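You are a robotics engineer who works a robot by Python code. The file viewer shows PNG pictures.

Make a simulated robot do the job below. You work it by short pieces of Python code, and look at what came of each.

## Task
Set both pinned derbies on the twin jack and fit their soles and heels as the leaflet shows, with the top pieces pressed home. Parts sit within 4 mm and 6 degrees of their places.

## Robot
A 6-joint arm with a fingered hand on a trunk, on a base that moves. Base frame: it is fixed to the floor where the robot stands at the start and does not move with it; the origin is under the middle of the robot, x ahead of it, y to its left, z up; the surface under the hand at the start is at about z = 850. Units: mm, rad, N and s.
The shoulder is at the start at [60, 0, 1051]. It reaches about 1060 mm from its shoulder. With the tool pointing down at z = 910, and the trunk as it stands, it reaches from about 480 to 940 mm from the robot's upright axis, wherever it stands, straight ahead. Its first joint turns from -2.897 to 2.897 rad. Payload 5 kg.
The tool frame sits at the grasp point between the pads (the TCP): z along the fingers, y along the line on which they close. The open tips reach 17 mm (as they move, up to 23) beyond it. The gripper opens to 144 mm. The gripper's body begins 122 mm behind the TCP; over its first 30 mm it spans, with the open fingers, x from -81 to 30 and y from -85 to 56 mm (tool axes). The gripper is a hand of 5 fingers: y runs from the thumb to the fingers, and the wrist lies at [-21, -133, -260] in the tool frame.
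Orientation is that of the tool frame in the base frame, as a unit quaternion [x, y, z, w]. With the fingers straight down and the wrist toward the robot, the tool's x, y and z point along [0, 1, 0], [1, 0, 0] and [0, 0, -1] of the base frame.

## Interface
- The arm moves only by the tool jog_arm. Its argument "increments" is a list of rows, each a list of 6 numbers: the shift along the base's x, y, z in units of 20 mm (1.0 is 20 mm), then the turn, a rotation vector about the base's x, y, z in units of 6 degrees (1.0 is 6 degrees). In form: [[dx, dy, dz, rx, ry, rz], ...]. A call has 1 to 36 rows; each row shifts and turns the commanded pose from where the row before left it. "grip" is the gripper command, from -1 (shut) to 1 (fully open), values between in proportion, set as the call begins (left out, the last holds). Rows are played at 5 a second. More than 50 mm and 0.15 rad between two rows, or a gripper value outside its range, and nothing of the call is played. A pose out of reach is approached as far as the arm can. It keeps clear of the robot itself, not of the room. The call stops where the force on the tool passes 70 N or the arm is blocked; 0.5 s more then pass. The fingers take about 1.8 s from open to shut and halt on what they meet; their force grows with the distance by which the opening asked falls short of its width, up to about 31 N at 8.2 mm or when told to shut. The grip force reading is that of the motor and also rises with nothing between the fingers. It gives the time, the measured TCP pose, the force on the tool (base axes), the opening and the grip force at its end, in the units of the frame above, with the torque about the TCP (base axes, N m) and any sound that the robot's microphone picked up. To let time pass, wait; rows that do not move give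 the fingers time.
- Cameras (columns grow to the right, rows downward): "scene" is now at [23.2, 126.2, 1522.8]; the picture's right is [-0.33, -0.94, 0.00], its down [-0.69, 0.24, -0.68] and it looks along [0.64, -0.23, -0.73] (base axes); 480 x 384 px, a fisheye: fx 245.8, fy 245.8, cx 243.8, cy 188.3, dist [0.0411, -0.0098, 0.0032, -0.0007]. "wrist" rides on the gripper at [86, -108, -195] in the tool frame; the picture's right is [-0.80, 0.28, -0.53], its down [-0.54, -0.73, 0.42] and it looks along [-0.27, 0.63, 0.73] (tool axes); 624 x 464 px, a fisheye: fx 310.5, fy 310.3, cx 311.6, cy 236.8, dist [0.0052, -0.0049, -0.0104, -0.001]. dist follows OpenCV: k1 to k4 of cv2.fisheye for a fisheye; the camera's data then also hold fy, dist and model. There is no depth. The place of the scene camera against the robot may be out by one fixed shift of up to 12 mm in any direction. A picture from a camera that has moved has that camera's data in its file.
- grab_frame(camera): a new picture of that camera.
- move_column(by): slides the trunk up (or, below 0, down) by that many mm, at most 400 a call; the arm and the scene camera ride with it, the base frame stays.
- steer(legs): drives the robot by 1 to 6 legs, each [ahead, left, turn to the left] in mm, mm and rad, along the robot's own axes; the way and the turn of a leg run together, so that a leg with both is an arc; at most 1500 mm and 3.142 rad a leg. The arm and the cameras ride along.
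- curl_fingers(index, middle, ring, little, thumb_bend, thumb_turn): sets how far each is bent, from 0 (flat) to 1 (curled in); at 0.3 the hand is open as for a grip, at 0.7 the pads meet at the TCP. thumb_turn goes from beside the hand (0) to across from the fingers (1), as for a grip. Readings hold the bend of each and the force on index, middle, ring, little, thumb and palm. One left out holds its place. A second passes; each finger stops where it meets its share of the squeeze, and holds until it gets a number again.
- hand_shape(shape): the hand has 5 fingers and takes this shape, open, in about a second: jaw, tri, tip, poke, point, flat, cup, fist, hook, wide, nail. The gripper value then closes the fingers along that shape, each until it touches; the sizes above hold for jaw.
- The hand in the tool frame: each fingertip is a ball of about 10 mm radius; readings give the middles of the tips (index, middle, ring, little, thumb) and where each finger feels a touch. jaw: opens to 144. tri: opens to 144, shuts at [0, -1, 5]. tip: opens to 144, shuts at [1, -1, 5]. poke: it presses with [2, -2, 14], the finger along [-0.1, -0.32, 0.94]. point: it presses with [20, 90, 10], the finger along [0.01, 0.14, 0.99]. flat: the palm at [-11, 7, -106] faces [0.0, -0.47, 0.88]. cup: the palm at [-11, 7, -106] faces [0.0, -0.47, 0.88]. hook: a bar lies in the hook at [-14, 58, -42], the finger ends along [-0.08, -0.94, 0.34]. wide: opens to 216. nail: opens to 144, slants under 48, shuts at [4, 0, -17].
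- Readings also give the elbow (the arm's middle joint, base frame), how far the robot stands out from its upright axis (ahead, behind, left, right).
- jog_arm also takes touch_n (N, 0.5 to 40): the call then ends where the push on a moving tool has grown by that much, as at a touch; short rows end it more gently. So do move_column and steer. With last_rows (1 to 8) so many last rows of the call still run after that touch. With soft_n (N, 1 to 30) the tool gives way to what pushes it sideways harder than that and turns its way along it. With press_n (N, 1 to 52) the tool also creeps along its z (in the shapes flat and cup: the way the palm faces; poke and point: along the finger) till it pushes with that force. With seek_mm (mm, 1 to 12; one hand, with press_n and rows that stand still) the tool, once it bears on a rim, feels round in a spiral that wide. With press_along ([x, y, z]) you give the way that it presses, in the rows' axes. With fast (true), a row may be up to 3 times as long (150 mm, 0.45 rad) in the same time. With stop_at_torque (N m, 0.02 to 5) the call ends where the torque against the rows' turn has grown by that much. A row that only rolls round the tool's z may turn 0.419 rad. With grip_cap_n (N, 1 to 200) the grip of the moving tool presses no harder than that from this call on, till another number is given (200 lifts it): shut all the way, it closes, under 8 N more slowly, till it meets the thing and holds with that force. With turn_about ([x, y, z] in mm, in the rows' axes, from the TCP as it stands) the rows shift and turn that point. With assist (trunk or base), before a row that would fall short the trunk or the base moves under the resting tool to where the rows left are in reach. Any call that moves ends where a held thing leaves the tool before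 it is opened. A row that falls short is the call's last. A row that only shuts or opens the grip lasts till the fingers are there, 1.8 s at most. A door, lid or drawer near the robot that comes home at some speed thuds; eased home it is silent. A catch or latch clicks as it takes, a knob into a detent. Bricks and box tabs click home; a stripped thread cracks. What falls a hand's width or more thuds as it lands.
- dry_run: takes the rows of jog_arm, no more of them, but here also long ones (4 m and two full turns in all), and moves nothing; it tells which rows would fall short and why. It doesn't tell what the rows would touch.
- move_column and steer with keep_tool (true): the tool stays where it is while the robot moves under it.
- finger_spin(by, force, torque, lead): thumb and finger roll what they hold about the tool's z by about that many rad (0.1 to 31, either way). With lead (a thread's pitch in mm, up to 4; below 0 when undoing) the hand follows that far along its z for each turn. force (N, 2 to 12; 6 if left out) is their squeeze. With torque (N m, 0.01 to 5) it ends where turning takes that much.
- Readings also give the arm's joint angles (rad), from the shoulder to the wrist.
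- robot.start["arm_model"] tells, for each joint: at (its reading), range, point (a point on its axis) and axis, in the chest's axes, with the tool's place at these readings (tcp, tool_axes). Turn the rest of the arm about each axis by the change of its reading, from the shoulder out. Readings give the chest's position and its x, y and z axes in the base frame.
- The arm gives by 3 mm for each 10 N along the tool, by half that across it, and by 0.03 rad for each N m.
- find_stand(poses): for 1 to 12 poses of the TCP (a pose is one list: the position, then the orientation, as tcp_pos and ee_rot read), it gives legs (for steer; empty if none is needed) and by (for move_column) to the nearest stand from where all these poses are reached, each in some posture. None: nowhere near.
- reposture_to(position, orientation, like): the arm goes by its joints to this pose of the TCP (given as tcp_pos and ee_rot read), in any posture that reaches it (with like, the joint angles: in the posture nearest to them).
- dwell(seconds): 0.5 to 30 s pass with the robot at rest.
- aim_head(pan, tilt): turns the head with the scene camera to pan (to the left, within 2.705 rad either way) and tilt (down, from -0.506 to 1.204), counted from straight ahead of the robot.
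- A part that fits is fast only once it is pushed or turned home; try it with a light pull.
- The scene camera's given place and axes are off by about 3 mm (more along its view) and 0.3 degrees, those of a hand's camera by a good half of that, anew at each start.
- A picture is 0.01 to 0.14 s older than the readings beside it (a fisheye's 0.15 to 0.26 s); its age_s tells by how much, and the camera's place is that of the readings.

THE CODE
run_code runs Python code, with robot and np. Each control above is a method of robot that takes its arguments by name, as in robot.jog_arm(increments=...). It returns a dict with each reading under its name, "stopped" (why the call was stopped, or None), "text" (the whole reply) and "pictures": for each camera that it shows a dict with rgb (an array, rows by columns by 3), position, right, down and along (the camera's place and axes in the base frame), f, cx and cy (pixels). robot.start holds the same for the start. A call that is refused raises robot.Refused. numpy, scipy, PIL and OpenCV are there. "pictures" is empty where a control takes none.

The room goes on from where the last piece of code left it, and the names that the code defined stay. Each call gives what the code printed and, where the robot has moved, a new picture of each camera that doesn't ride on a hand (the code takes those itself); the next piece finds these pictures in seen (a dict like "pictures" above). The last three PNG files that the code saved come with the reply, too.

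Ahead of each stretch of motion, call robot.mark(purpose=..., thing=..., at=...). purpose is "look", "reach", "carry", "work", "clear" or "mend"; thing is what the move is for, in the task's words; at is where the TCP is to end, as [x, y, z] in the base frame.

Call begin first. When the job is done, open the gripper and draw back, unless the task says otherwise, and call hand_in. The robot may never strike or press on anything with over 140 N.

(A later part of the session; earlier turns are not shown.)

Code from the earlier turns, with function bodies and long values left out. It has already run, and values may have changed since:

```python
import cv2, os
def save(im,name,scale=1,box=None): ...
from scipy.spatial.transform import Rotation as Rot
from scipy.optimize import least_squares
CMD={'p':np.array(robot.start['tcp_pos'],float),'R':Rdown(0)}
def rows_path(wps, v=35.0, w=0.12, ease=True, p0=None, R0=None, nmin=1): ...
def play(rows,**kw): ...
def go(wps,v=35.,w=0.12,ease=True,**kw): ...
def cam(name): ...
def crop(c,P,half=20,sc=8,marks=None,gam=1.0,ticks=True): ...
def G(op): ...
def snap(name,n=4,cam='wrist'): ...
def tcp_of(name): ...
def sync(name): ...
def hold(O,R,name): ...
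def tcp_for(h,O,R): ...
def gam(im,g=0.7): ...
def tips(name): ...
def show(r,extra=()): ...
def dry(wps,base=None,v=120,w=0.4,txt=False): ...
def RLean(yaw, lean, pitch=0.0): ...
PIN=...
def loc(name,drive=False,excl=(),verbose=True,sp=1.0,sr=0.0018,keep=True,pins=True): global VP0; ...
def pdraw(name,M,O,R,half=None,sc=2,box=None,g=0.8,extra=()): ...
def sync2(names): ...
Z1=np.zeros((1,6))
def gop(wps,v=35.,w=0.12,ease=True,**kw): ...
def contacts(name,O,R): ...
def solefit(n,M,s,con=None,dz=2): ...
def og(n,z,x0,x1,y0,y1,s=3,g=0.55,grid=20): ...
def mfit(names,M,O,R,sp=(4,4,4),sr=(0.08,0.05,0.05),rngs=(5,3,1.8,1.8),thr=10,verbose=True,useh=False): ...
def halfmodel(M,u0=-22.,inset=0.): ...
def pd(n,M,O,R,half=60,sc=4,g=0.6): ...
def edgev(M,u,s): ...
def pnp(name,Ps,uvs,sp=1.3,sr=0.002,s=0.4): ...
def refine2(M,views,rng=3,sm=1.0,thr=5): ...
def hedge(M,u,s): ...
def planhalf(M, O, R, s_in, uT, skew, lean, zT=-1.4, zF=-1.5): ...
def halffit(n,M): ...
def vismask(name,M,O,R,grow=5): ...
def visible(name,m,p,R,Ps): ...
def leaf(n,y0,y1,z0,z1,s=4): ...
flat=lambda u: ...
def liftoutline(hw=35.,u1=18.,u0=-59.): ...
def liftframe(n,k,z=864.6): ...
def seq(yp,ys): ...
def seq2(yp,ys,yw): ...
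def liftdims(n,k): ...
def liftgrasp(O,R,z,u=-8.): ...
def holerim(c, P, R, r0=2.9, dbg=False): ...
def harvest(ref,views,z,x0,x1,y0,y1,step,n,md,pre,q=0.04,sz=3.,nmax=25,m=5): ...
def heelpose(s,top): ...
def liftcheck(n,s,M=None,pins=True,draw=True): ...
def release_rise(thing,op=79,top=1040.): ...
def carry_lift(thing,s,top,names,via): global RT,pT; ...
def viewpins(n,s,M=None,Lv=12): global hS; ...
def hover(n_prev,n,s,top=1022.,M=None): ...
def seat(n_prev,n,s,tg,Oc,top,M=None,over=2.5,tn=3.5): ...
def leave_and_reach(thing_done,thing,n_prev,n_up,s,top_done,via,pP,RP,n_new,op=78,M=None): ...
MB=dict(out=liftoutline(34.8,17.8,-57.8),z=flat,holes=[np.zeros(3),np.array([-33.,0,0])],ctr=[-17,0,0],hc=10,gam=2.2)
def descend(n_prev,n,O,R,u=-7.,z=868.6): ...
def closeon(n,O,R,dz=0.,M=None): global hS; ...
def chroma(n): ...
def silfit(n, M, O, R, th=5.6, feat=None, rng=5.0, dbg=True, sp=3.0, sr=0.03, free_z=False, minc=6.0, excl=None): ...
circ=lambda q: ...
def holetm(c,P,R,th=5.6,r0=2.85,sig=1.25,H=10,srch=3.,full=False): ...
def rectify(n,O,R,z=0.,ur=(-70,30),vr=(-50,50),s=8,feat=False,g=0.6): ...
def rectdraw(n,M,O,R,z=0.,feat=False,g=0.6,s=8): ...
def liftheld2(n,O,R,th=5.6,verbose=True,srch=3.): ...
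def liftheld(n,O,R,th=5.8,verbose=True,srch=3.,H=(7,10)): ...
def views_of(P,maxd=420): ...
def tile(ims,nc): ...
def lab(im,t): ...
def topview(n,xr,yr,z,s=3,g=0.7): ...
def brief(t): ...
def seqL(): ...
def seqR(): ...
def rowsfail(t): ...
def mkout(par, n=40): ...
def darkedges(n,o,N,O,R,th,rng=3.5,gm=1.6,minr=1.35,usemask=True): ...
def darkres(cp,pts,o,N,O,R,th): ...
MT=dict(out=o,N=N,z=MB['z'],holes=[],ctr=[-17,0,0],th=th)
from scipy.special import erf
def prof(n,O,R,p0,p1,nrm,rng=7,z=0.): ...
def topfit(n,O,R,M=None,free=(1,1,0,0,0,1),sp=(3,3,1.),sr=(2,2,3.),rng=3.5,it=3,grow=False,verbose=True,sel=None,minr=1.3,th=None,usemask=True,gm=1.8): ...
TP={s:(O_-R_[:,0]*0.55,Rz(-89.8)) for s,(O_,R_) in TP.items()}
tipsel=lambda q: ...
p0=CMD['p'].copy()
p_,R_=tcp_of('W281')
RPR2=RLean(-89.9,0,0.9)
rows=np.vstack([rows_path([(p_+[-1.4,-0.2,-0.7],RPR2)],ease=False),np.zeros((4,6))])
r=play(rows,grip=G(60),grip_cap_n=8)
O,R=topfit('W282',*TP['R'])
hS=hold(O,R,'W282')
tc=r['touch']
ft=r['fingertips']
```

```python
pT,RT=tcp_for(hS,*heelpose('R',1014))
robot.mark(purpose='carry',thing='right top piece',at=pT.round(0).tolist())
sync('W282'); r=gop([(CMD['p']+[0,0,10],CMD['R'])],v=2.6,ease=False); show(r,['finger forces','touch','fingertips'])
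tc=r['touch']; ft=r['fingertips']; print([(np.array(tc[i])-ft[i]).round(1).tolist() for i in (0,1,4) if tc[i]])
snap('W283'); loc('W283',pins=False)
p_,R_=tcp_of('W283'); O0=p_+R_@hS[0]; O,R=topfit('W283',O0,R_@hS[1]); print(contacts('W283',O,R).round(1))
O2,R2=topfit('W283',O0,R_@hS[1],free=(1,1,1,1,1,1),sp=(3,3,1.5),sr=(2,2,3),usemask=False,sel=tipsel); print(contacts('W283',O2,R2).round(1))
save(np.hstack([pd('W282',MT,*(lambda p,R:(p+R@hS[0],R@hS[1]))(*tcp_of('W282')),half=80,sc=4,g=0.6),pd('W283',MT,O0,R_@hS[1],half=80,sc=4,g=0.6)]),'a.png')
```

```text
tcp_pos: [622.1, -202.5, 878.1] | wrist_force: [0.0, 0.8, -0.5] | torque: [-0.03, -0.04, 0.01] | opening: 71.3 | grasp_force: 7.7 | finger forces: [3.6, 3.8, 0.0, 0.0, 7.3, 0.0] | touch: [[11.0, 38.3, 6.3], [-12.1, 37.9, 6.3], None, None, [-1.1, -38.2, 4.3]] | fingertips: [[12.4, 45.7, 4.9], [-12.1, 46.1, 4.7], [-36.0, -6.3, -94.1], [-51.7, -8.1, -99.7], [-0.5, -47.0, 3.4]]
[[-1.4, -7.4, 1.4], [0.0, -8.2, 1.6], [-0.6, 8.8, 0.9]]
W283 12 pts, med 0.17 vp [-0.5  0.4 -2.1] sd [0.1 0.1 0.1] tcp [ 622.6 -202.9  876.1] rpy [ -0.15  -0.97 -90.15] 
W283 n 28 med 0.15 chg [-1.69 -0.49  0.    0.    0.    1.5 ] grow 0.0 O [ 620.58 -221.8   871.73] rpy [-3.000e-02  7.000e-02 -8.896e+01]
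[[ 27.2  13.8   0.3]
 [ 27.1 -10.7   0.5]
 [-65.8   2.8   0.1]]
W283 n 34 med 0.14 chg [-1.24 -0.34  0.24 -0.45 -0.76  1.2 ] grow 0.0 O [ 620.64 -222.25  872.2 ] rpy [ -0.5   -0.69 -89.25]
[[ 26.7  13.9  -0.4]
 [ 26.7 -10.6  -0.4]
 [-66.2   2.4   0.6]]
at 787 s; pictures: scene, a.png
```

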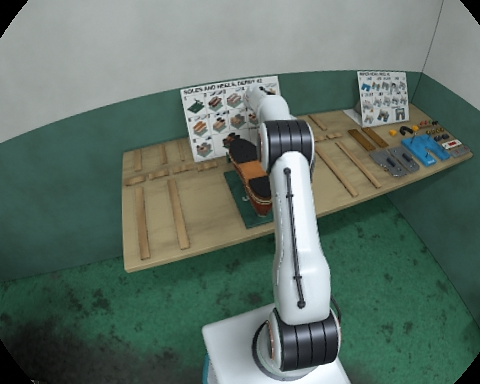

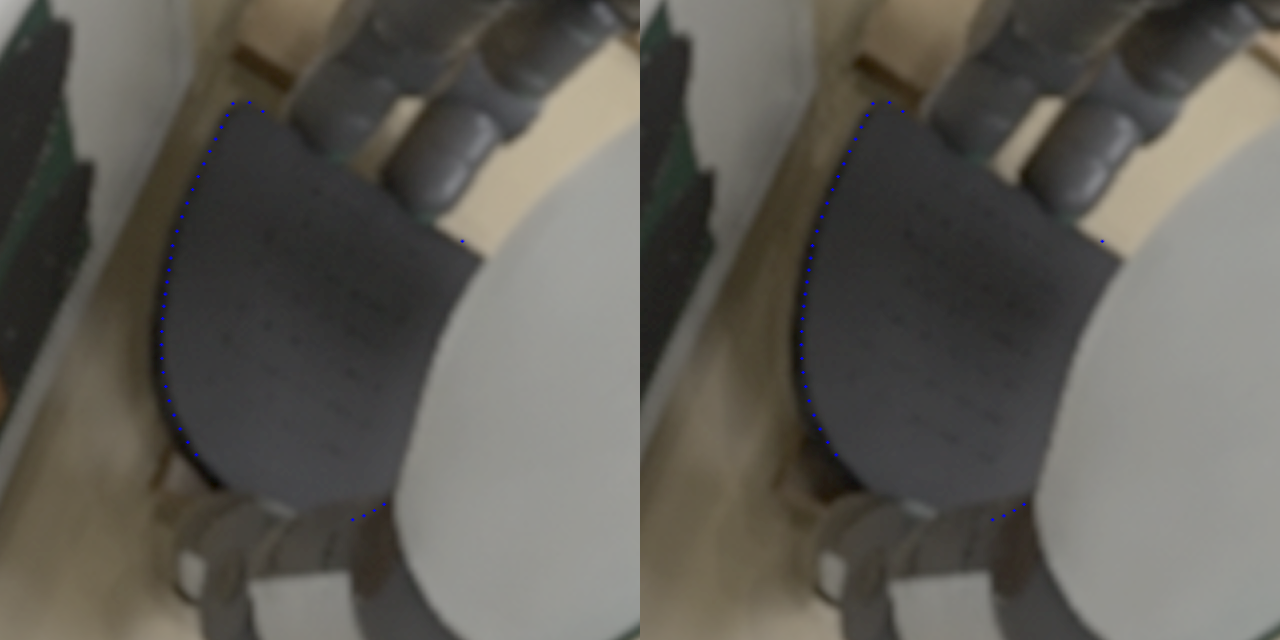

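```python
hSL=(np.array([0.58112702,19.51626445,4.46278679]),Rot.from_euler('xyz',[179.87,-0.24,90.57],degrees=True).as_matrix())
def segs(n,h):
    p_,R_=tcp_of(n); O=p_+R_@h[0]; R=R_@h[1]; out=[]
    for p0,p1,nr in (([18.15,25],[18.15,30],[1,0]),([18.15,-28],[18.15,-23],[1,0]),([0,34.6],[12,34.4],[0,1]),([-20,33.7],[-8,34.6],[0,1]),([-38,28.2],[-32,30.5],[-.36,.93]),([-51,20],[-47,23.5],[-.68,.73])):
        t,I=prof(n,O,R,p0,p1,nr,rng=4,z=0. if nr[0]==1 else -6.)
        g=lambda x:x[0]+(x[1]*(1+x[4]*t)-x[0])*0.5*(1+erf((t-x[2])/x[3]/1.414))-I
        o=least_squares(g,[I[0],I[-1],0,1,0],bounds=([0,0,-3,0.4,-0.05],[255,255,3,1.5,0.05])); out.append((round(float(o.x[2]),2),int(o.x[0]),int(o.x[1])))
    print(n,out)
for n in ('W268','W269','W270','W272'): segs(n,hSL)
hSR=(np.array([-1.3,20.6,4.6]),Rot.from_euler('xyz',[180,0,90.0],degrees=True).as_matrix())
print(hS[0],Rot.from_matrix(hS[1]).as_euler('xyz',degrees=True))
hSR=(hSR[0],hS[1])
for n in ('W282','W283'): segs(n,hSR)
p_,R_=tcp_of('W283'); p2,R2=tcp_of('W269')
save(np.hstack([rectdraw('W269',MT,p2+R2@hSL[0],R2@hSL[1],s=7,g=0.6),rectdraw('W283',MT,p_+R_@hSR[0],R_@hSR[1],s=7,g=0.6)]),'a.png')
```

```text
W268 [(0.14, 20, 26), (0.14, 23, 72), (1.38, 17, 30), (-0.01, 15, 16), (-0.08, 11, 16), (-0.75, 8, 25)]
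W269 [(-0.02, 20, 33), (-0.23, 28, 79), (0.37, 18, 29), (0.53, 14, 23), (0.03, 13, 22), (-0.44, 11, 25)]
W270 [(-1.11, 27, 24), (0.7, 14, 28), (0.03, 28, 35), (-0.09, 26, 74), (0.13, 23, 63), (-0.78, 24, 78)]
W272 [(-0.78, 29, 65), (0.77, 15, 30), (1.81, 30, 55), (2.48, 30, 41), (0.31, 25, 27), (1.85, 25, 28)]
[-1.9003544  20.49191541  4.74146127] [-179.88937092   -1.03263258   90.31134554]
W282 [(0.61, 17, 21), (-0.18, 22, 114), (-0.29, 13, 28), (-0.53, 9, 19), (-0.41, 8, 18), (-0.58, 7, 32)]
W283 [(2.29, 16, 16), (-0.44, 25, 117), (-0.35, 13, 30), (-0.43, 9, 24), (-0.43, 7, 26), (-0.88, 8, 21)]
at 787 s; pictures: a.png
```

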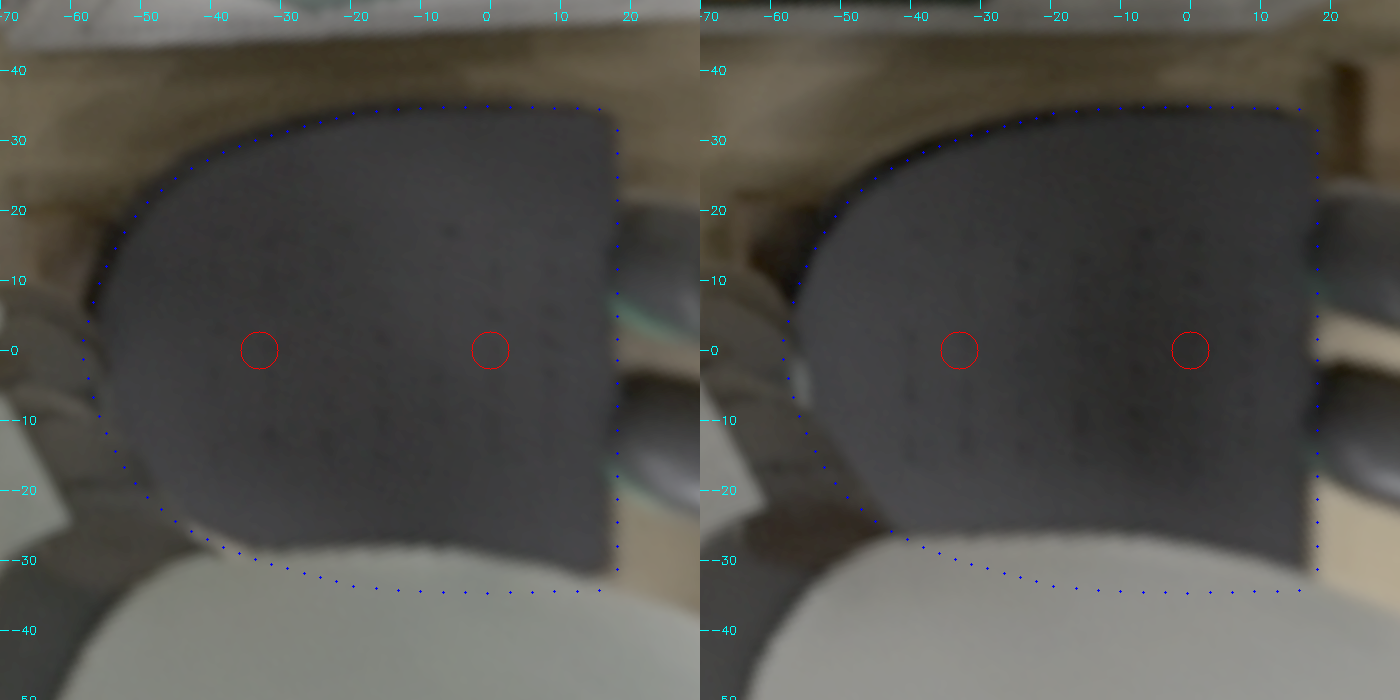

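```python
hS=(np.array([-1.5,20.5,4.7]),hSR[1])
sync2(['W282','W283']); pT,RT=tcp_for(hS,*heelpose('R',1014)); print(pT,np.degrees(np.arctan2(RT[1,1],RT[0,1])))
w=[(np.array((622,-205,915.)),RPR2),(np.array((619,-212,975.)),RLean(-88,0,.9)),(np.array((592,-212,1042.)),RLean(-73,0,.9)),(np.array((480,-155,1060.)),RLean(-35,0,.9)),(np.array((388,-108,1054.)),RT)]
t=dry(w+[(pT+[0,0,25],RT),(pT,RT),(pT+[0,0,-12],RT)]); print(t); assert t.startswith('every')
r=gop(w,v=26,w=0.12); show(r,['finger forces','touch','fingertips'])
snap('W284'); loc('W284',pins=False); segs('W284',hS)
p_,R_=tcp_of('W284'); O0=p_+R_@hS[0]; R00=R_@hS[1]
save(pdraw('W284',MT,O0,R00,g=0.8),'a.png')
save(np.hstack([rectdraw('W284',MB,*heelpose('R',1007.7),s=7,g=0.8),rectdraw('W284',MT,O0,R00,s=7,g=0.7)]),'b.png')
```

```text
[ 310.38577956  -96.45306143 1018.32695786] 0.3133895368065012
every row is in reach
tcp_pos: [387.5, -106.1, 1054.5] | wrist_force: [-0.4, 0.0, -0.7] | torque: [-0.02, 0.02, -0.01] | opening: 71.0 | grasp_force: 7.7 | finger forces: [3.6, 3.7, 0.0, 0.0, 7.2, 0.0] | touch: [[13.3, 37.1, 6.3], [-12.8, 38.1, 6.1], None, None, [-2.2, -38.5, 5.1]] | fingertips: [[12.7, 44.8, 5.7], [-12.1, 46.1, 4.7], [-35.6, -6.0, -92.5], [-52.2, -8.5, -100.7], [-0.5, -47.0, 3.4]]
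W284 53 pts, med 0.05 vp [ 0.8 -1.5  1.4] sd [0.2 0.2 0.4] tcp [ 387.7 -108.8 1055.7] rpy [ 0.21 -1.08  0.48] 
W284 [(-1.97, 28, 25), (-0.45, 9, 114), (-2.36, 30, 26), (-0.52, 25, 72), (-0.47, 19, 66), (-0.98, 21, 73)]
at 792 s; pictures: scene, a.png, b.png
```

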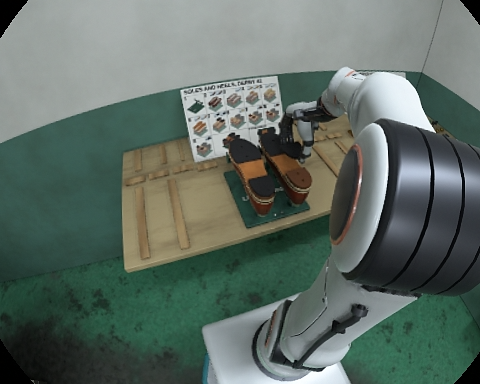

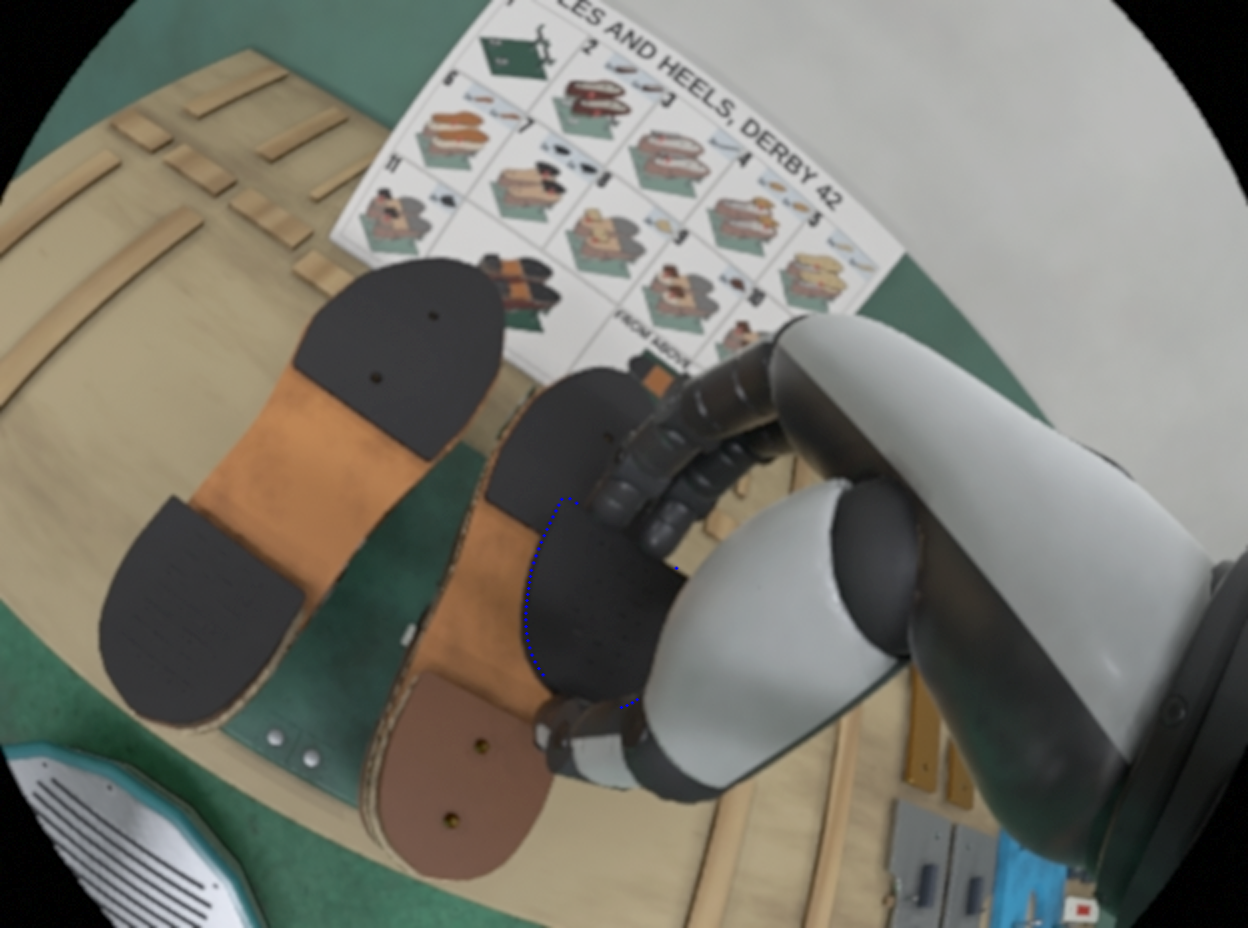

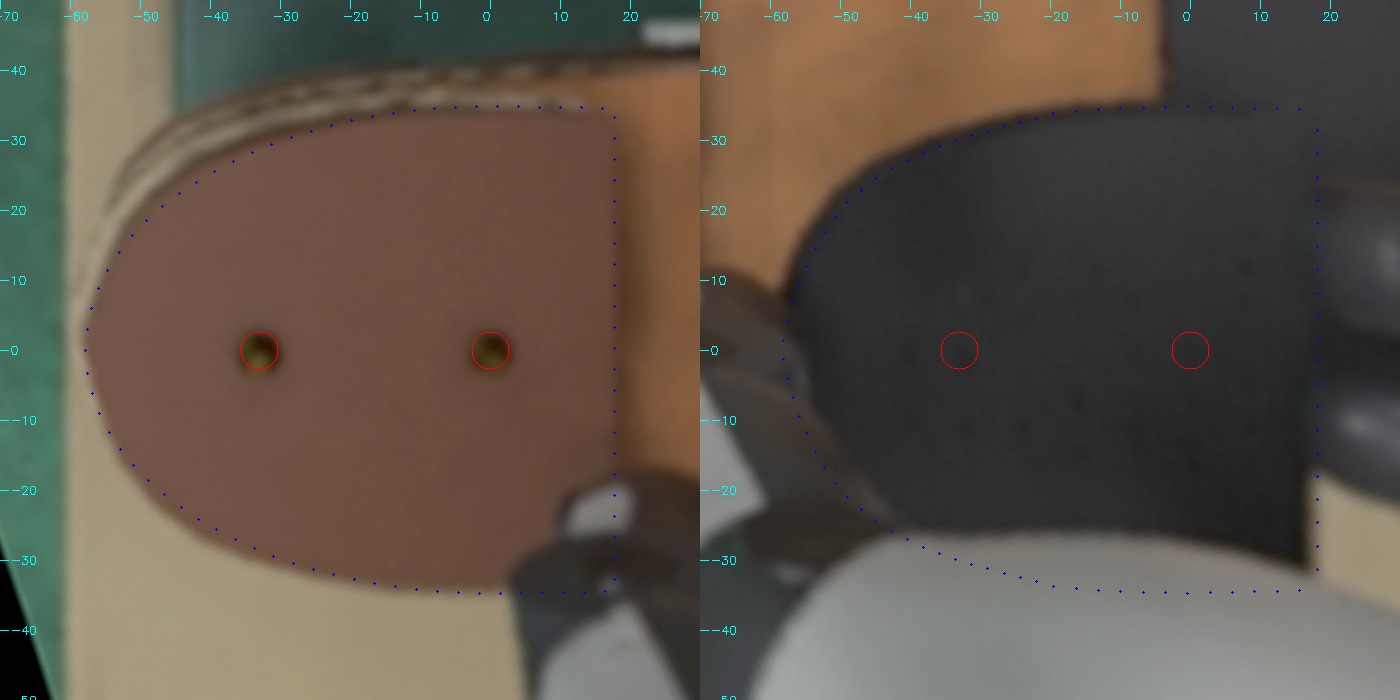

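```python
hS=(np.array([-1.85,20.45,4.7]),hS[1]); PIN['R3'][1]=-98.05; PIN['R4'][1]=-98.1
sync('W284'); pH,RH=tcp_for(hS,*heelpose('R',1022.5))
r=gop([(pH+[5,-1,14],RH),(pH+[0,0,5],RH),(pH,RH)],v=14); show(r,['finger forces','touch'])
snap('W285'); snap('W285'); loc('W285',pins=False)
p_,R_=tcp_of('W285'); O0=p_+R_@hS[0]; R00=R_@hS[1]; print(O0.round(2),Rot.from_matrix(R00).as_euler('xyz',degrees=True).round(2)); segs('W285',hS)
save(pdraw('W285',MT,O0,R00,g=0.8),'a.png')
save(np.vstack([lab(topview(n,(255,365),(-110,-40),993.,s=6,g=0.7),n) for n in ('W284','W285')]),'b.png')
save(np.hstack([lab(topview(n,(285,325),(-62,-14),863.5,s=10,g=0.7),n) for n in ('W284','W285')]),'c.png')
```

```text
tcp_pos: [309.7, -96.0, 1025.8] | wrist_force: [0.3, -0.3, -1.4] | torque: [0.02, 0.04, -0.02] | opening: 70.7 | grasp_force: 8.1 | finger forces: [3.6, 3.8, 0.0, 0.0, 7.3, 0.0] | touch: [[13.0, 36.8, 6.0], [-11.7, 38.3, 4.7], None, None, [-2.4, -37.8, 4.8]]
W285 48 pts, med 0.06 vp [-0.5 -0.5  3.5] sd [0.2 0.2 0.6] tcp [ 309.   -97.1 1028.5] rpy [-0.07 -1.02  0.45] 
[ 329.5   -98.75 1024.16] [0.04 0.01 0.14]
W285 [(-0.84, 28, 70), (-0.4, 11, 111), (2.75, 27, 61), (0.18, 25, 30), (0.02, 23, 30), (2.84, 18, 32)]
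at 794 s; pictures: scene, a.png, b.png, c.png
```

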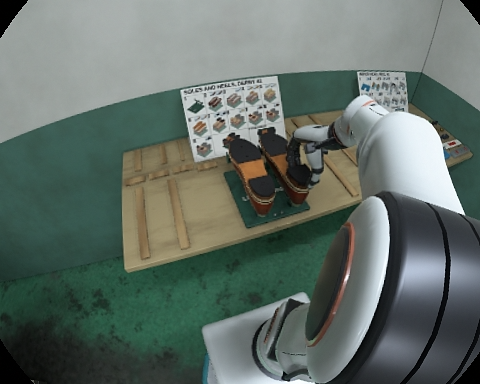

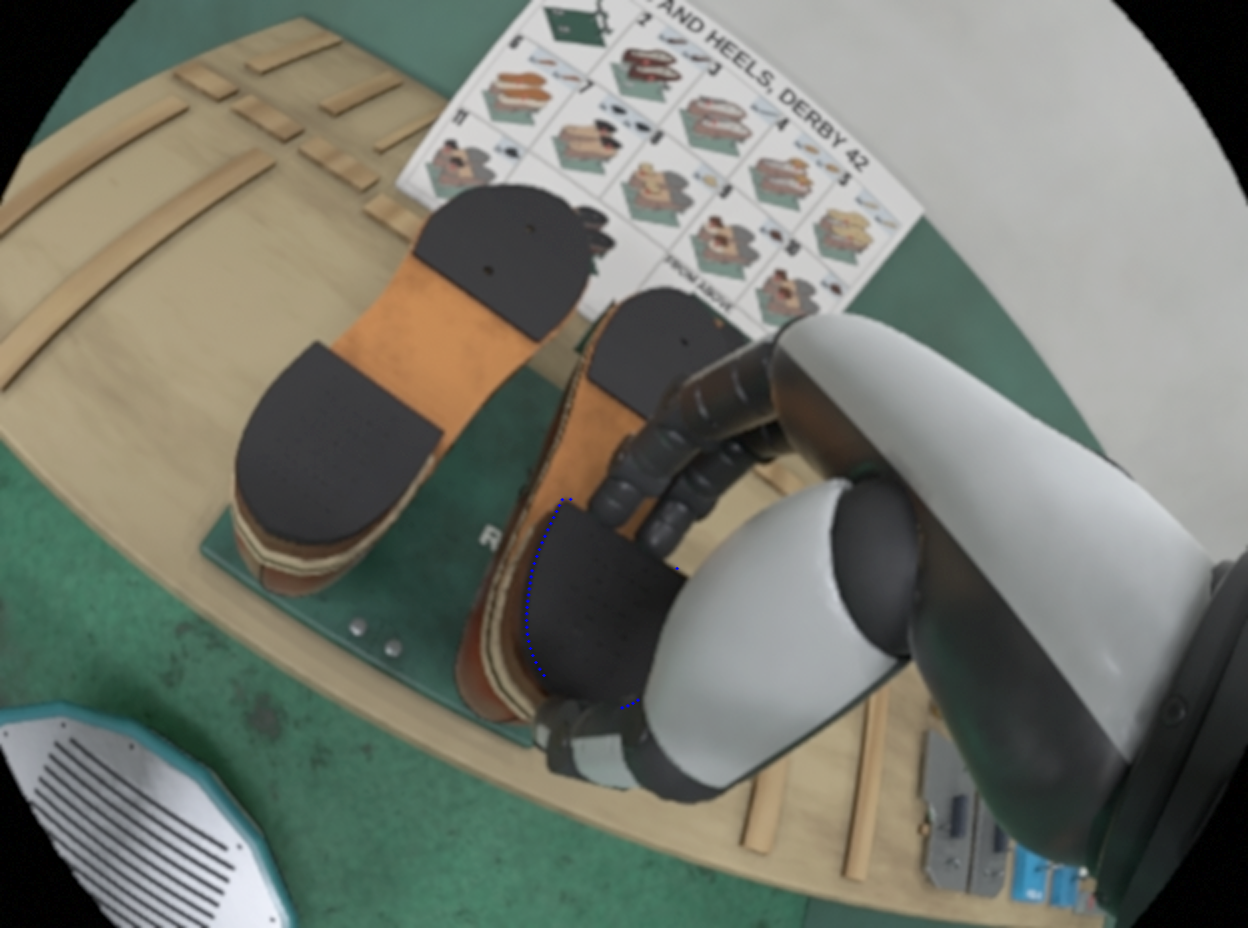

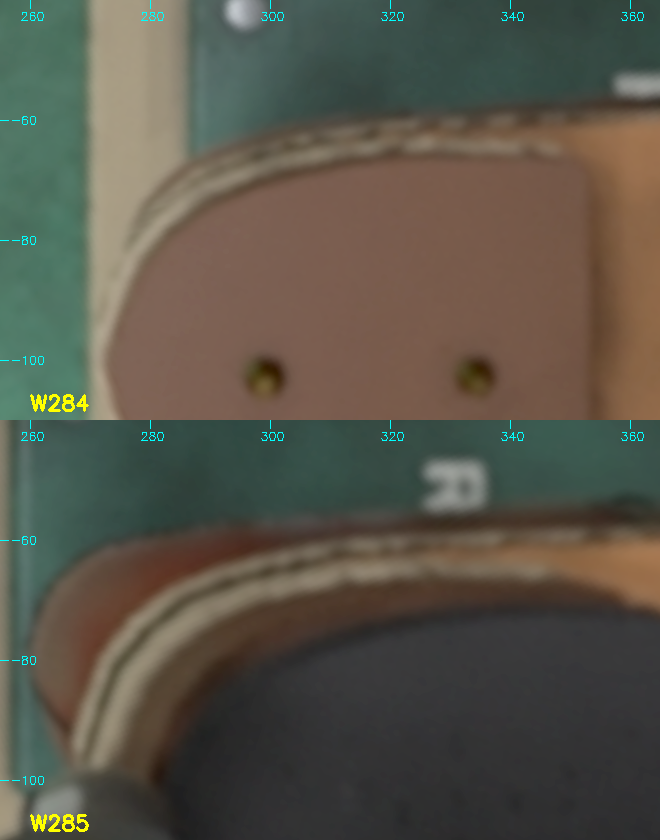

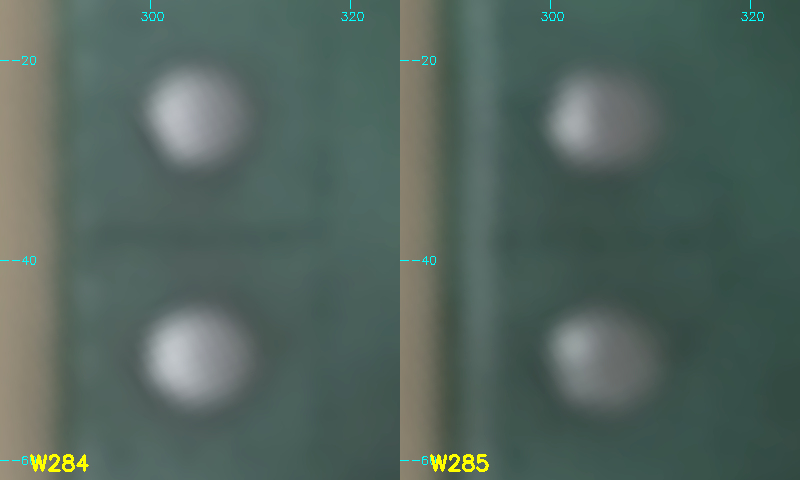

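```python
sync('W285'); p_,R_=tcp_of('W285')
Ot,Rt=heelpose('R',O0[2]); pA,RA=tcp_for(hS,Ot+[0.2,0.1,0],Rt); print((pA-p_).round(2), np.degrees(Rot.from_matrix(RA@R_.T).as_rotvec()).round(2))
r=go([(pA+[0,0,-1.5],RA),(pA+[0,0,-13],RA)],v=1.5,ease=False,touch_n=3.0); show(r,['finger forces','touch','heard'])
snap('W286'); loc('W286',pins=False)
p_,R_=tcp_of('W286'); O0=p_+R_@hS[0]; R00=R_@hS[1]; print(O0.round(2),Rot.from_matrix(R00).as_euler('xyz',degrees=True).round(2)); segs('W286',hS)
save(np.hstack([crop(cam('W286'),[285,305],half=75,sc=5,gam=0.7),rectdraw('W286',MT,O0,R00,s=7.5,g=0.7)]),'b.png')
```

```text
[ 1.68  0.82 -0.  ] [-0.04 -0.01 -0.05]
stopped: stopped in row 7: the force on the tool changed by as much as was asked; the commanded pose now lies on the row's line, as far along as the tool got | tcp_pos: [310.9, -95.5, 1021.1] | wrist_force: [-0.8, 0.3, 1.2] | torque: [0.01, -0.02, -0.01] | opening: 70.7 | grasp_force: 7.9 | finger forces: [3.5, 4.0, 0.0, 0.1, 7.5, 0.0] | touch: [[12.5, 37.1, 6.2], [-11.2, 37.4, 5.9], None, None, [-1.9, -38.5, 4.8]]
W286 47 pts, med 0.06 vp [ 0.2 -0.8  0.1] sd [0.2 0.2 0.6] tcp [ 311.   -96.6 1021.1] rpy [-0.15 -0.75  0.44] 
[ 331.57  -98.26 1016.63] [-0.04  0.28  0.13]
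W286 [(-0.92, 29, 58), (-0.34, 10, 118), (1.51, 27, 84), (3.0, 25, 123), (0.23, 23, 34), (0.56, 19, 44)]
at 796 s; pictures: scene, b.png
```

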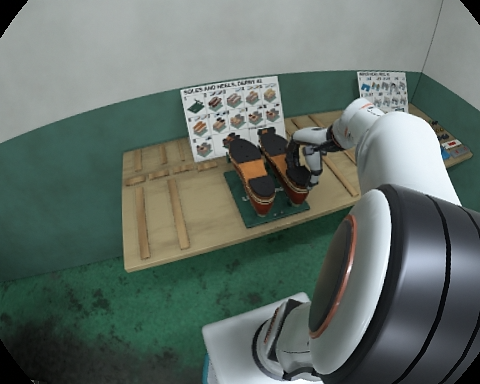

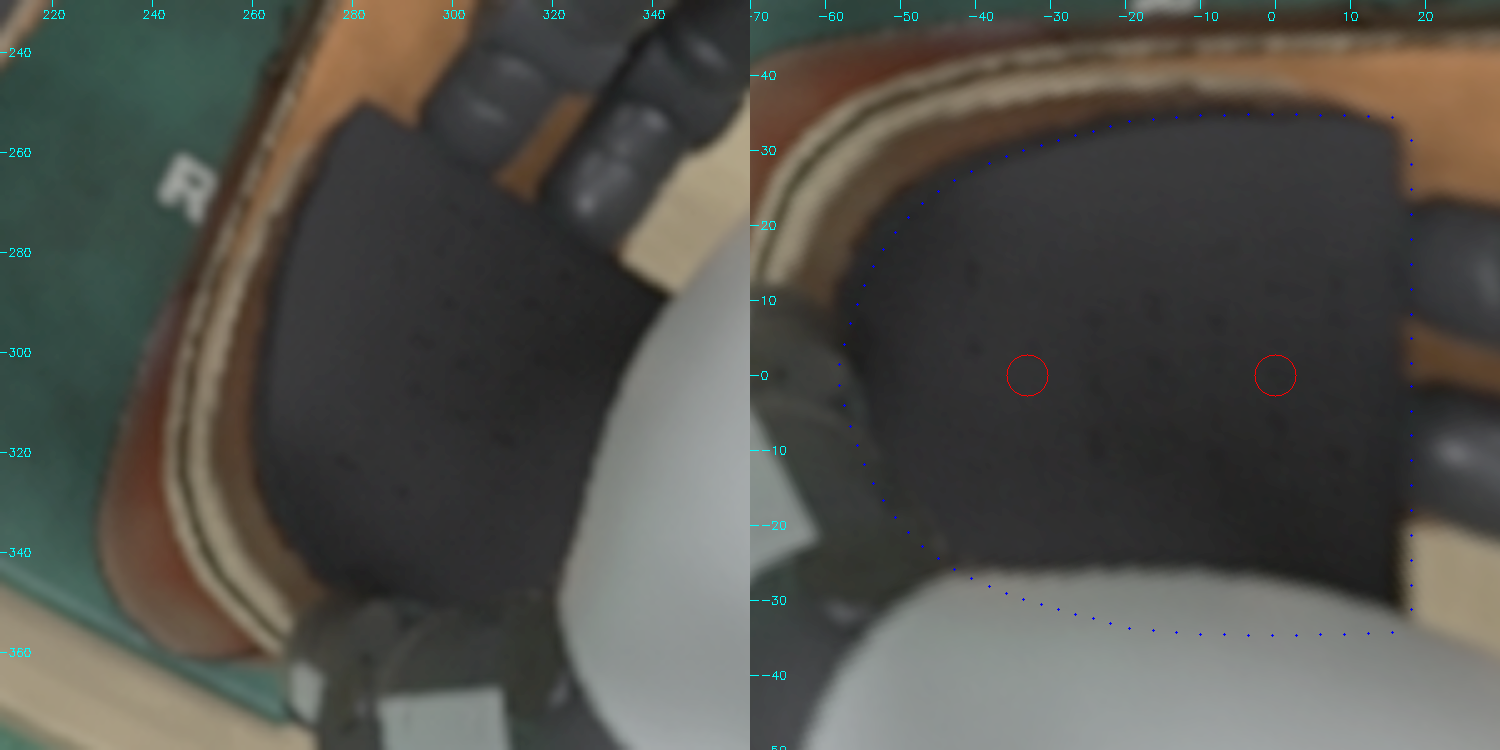

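```python
sync('W286'); p0=CMD['p'].copy()
robot.mark(purpose='work',thing='right top piece',at=(p0+[0,0,-3]).round(0).tolist())
r=play(np.zeros((2,6)),grip=G(56),grip_cap_n=26); show(r,['finger forces','heard'])
rows=np.zeros((9,6)); rows[:7,2]=-1.6/20
r=play(rows,touch_n=26); print({k:r.get(k) for k in ('stopped','tcp_pos','wrist_force','mean force','torque','heard','finger forces','touch')})
snap('W287'); loc('W287',pins=False)
p_,R_=tcp_of('W287'); O0=p_+R_@hS[0]; R00=R_@hS[1]; print(O0.round(2),Rot.from_matrix(R00).as_euler('xyz',degrees=True).round(2))
save(np.hstack([rectdraw('W286',MT,*heelpose('R',1013.7),s=7,g=0.7),rectdraw('W287',MT,*heelpose('R',1013.7),s=7,g=0.7)]),'b.png')
```

```text
tcp_pos: [311.0, -95.4, 1021.5] | wrist_force: [0.8, 1.1, 3.5] | torque: [-0.02, -0.01, -0.03] | opening: 67.7 | grasp_force: 26.0 | finger forces: [11.5, 12.2, 0.0, 0.0, 22.8, 0.0]
{'stopped': None, 'tcp_pos': [310.9, -94.9, 1016.1], 'wrist_force': [-2.4, 1.8, 14.8], 'mean force': [-1.98, 0.82, 15.35], 'torque': [-0.01, -0.11, -0.11], 'heard': 'snap', 'finger forces': [11.1, 14.0, 0.1, 0.1, 25.9, 0.0], 'touch': [[11.0, 36.2, 5.7], [-12.9, 37.1, 5.2], None, None, [-1.4, -39.4, 4.6]]}
W287 47 pts, med 0.06 vp [ 0.3 -0.4 -0. ] sd [0.2 0.2 0.6] tcp [ 311.9  -95.8 1016.4] rpy [-0.23 -1.27  0.24] 
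[ 332.41  -97.56 1012.19] [-0.11 -0.24 -0.07]
at 799 s; pictures: scene, b.png
```

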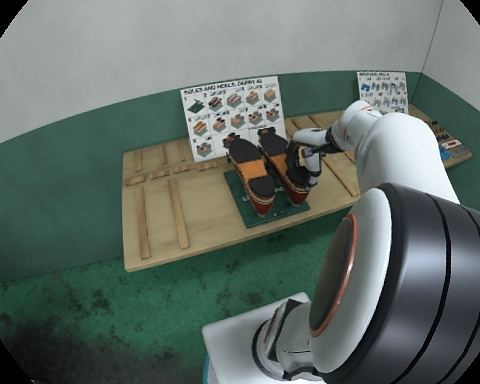

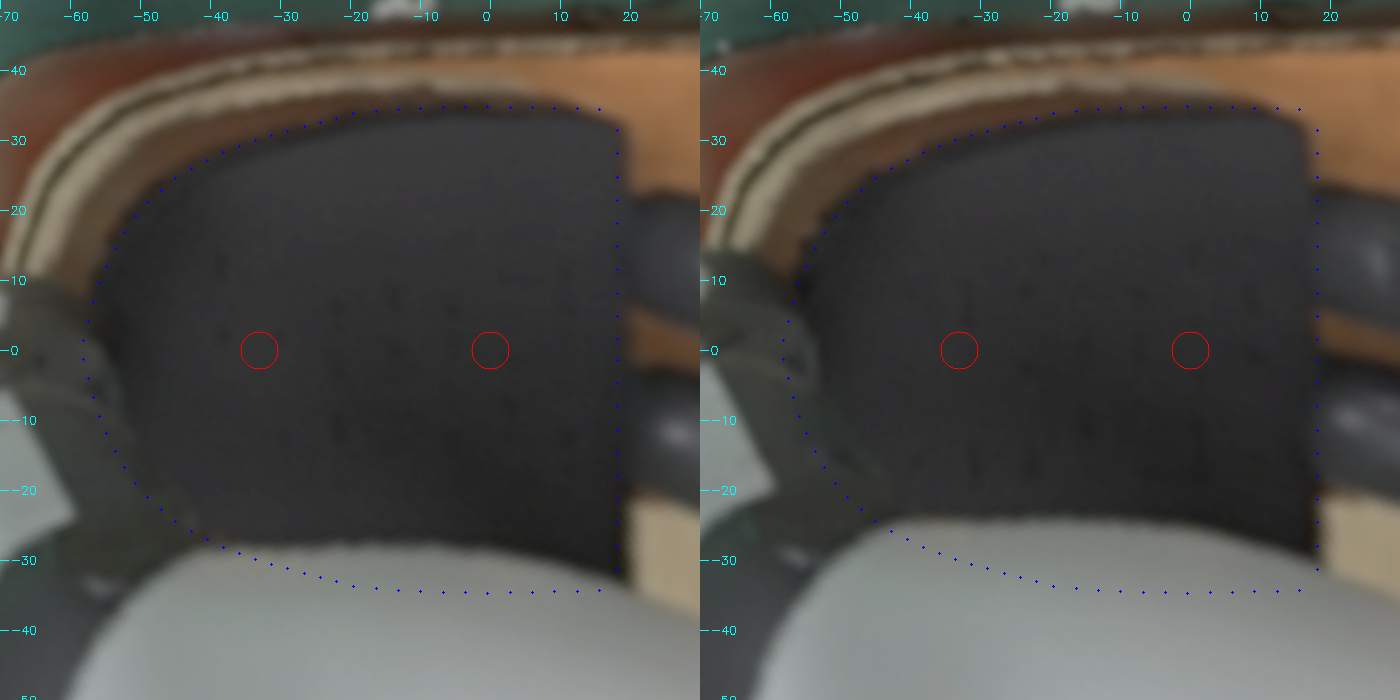

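```python
rows=np.zeros((9,6)); rows[:2,2]=3.0/20; rows[2:7,2]=0.92/20
r=play(rows,grip_cap_n=12); print({k:r.get(k) for k in ('stopped','tcp_pos','wrist_force','mean force','heard','finger forces','touch')})
snap('W288'); loc('W288',pins=False)
save(np.hstack([rectdraw('W287',MT,*heelpose('R',1013.7),s=7,g=0.7),rectdraw('W288',MT,*heelpose('R',1013.7),s=7,g=0.7)]),'b.png')
```

```text
{'stopped': None, 'tcp_pos': [312.3, -94.3, 1020.1], 'wrist_force': [-0.3, 0.8, -4.2], 'mean force': [-0.59, -0.14, -3.92], 'heard': None, 'finger forces': [5.1, 6.0, 0.0, 0.1, 11.8, 0.0], 'touch': [[11.4, 36.2, 6.4], [-12.6, 37.2, 6.0], None, None, [-2.8, -39.3, 5.5]]}
W288 47 pts, med 0.06 vp [-0.5 -1.5  0.4] sd [0.2 0.2 0.6] tcp [ 311.6  -95.7 1019.6] rpy [-0.14 -0.98  0.18]
at 801 s; pictures: scene, b.png
```

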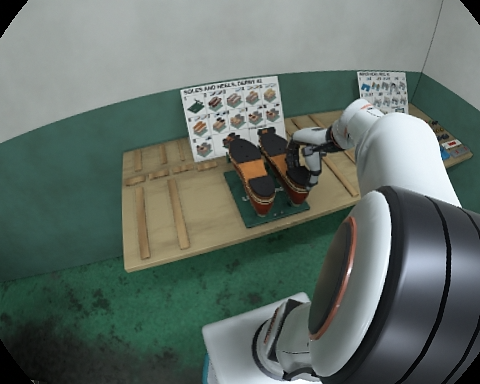

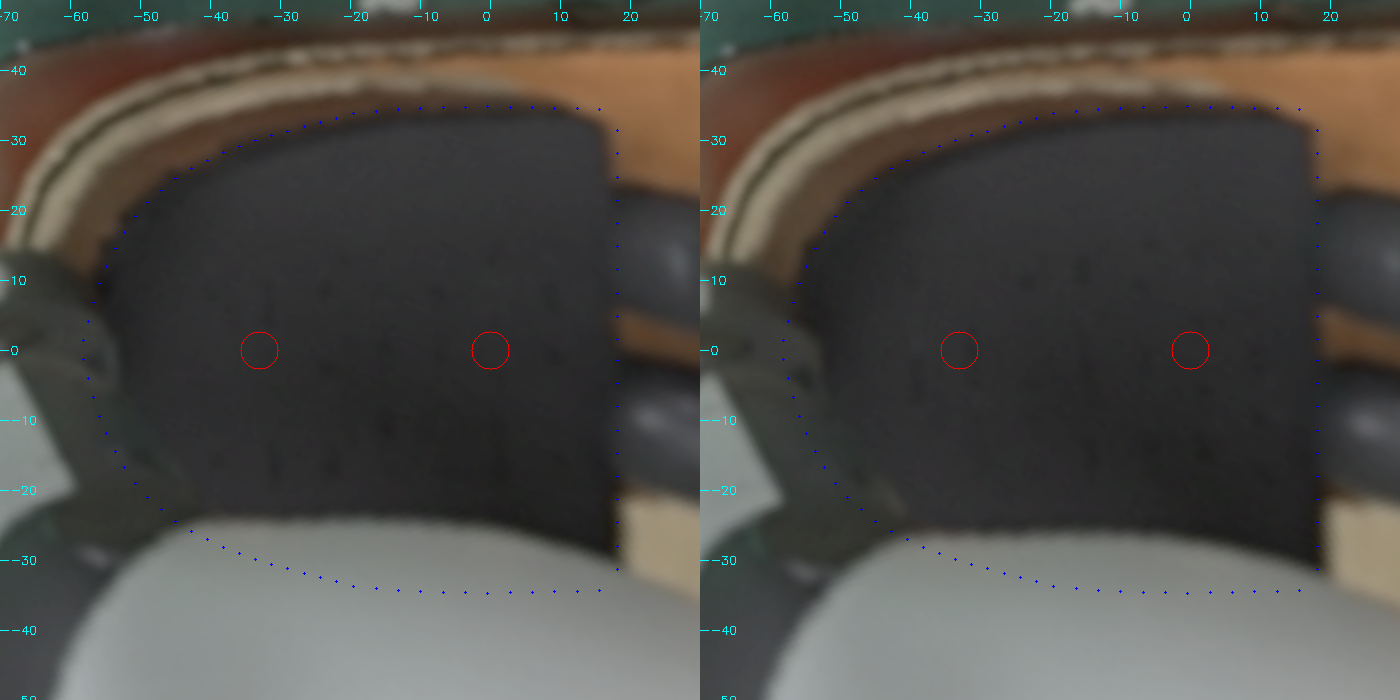

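```python
sync('W288')
robot.mark(purpose='clear',thing='right top piece',at=[365,-215,1115])
rows=np.zeros((3,6)); rows[0,2]=-1.8/20
r=play(rows,grip=G(84),grip_cap_n=200); show(r,['finger forces'])
RU=RLean(0,0,0.6); p0=CMD['p'].copy()
w=[(p0+[1,0,45],RU),(np.array((365,-215,1115.)),RU)]
t=dry(w); print(t); assert t.startswith('every')
rows=np.vstack([rows_path(w[:1],v=16,ease=False),rows_path(w[1:],v=30,p0=w[0][0],R0=RU),Z1])
r=play(rows); show(r,['heard'])
snap('W289'); loc('W289',pins=False)
save(cv2.resize(gam(cam('W289')['rgb'],0.8),None,fx=2,fy=2,interpolation=cv2.INTER_CUBIC),'a.png')
save(np.hstack([rectdraw('W289',MT,*heelpose(s,1013.7),s=7,g=0.7) for s in 'LR']),'b.png')
save(topview('W289',(250,600),(-170,100),1003,s=3.5,g=0.7),'c.png')
```

```text
tcp_pos: [311.3, -93.9, 1018.6] | wrist_force: [0.3, 0.5, -0.1] | torque: [0.01, 0.01, 0.01] | opening: 82.9 | grasp_force: 0.2 | finger forces: [0.0, 0.1, 0.0, 0.0, 0.1, 0.1]
every row is in reach
tcp_pos: [364.5, -213.8, 1113.6] | wrist_force: [0.9, 0.1, 0.3] | torque: [0.0, -0.04, 0.01] | opening: 84.5 | grasp_force: 0.1
W289 57 pts, med 0.07 vp [-0.   0.3 -0.5] sd [0.3 0.3 0.4] tcp [ 364.7 -213.2 1113.4] rpy [ 0.27 -0.5   0.13]
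at 804 s; pictures: scene, a.png, b.png, c.png
```

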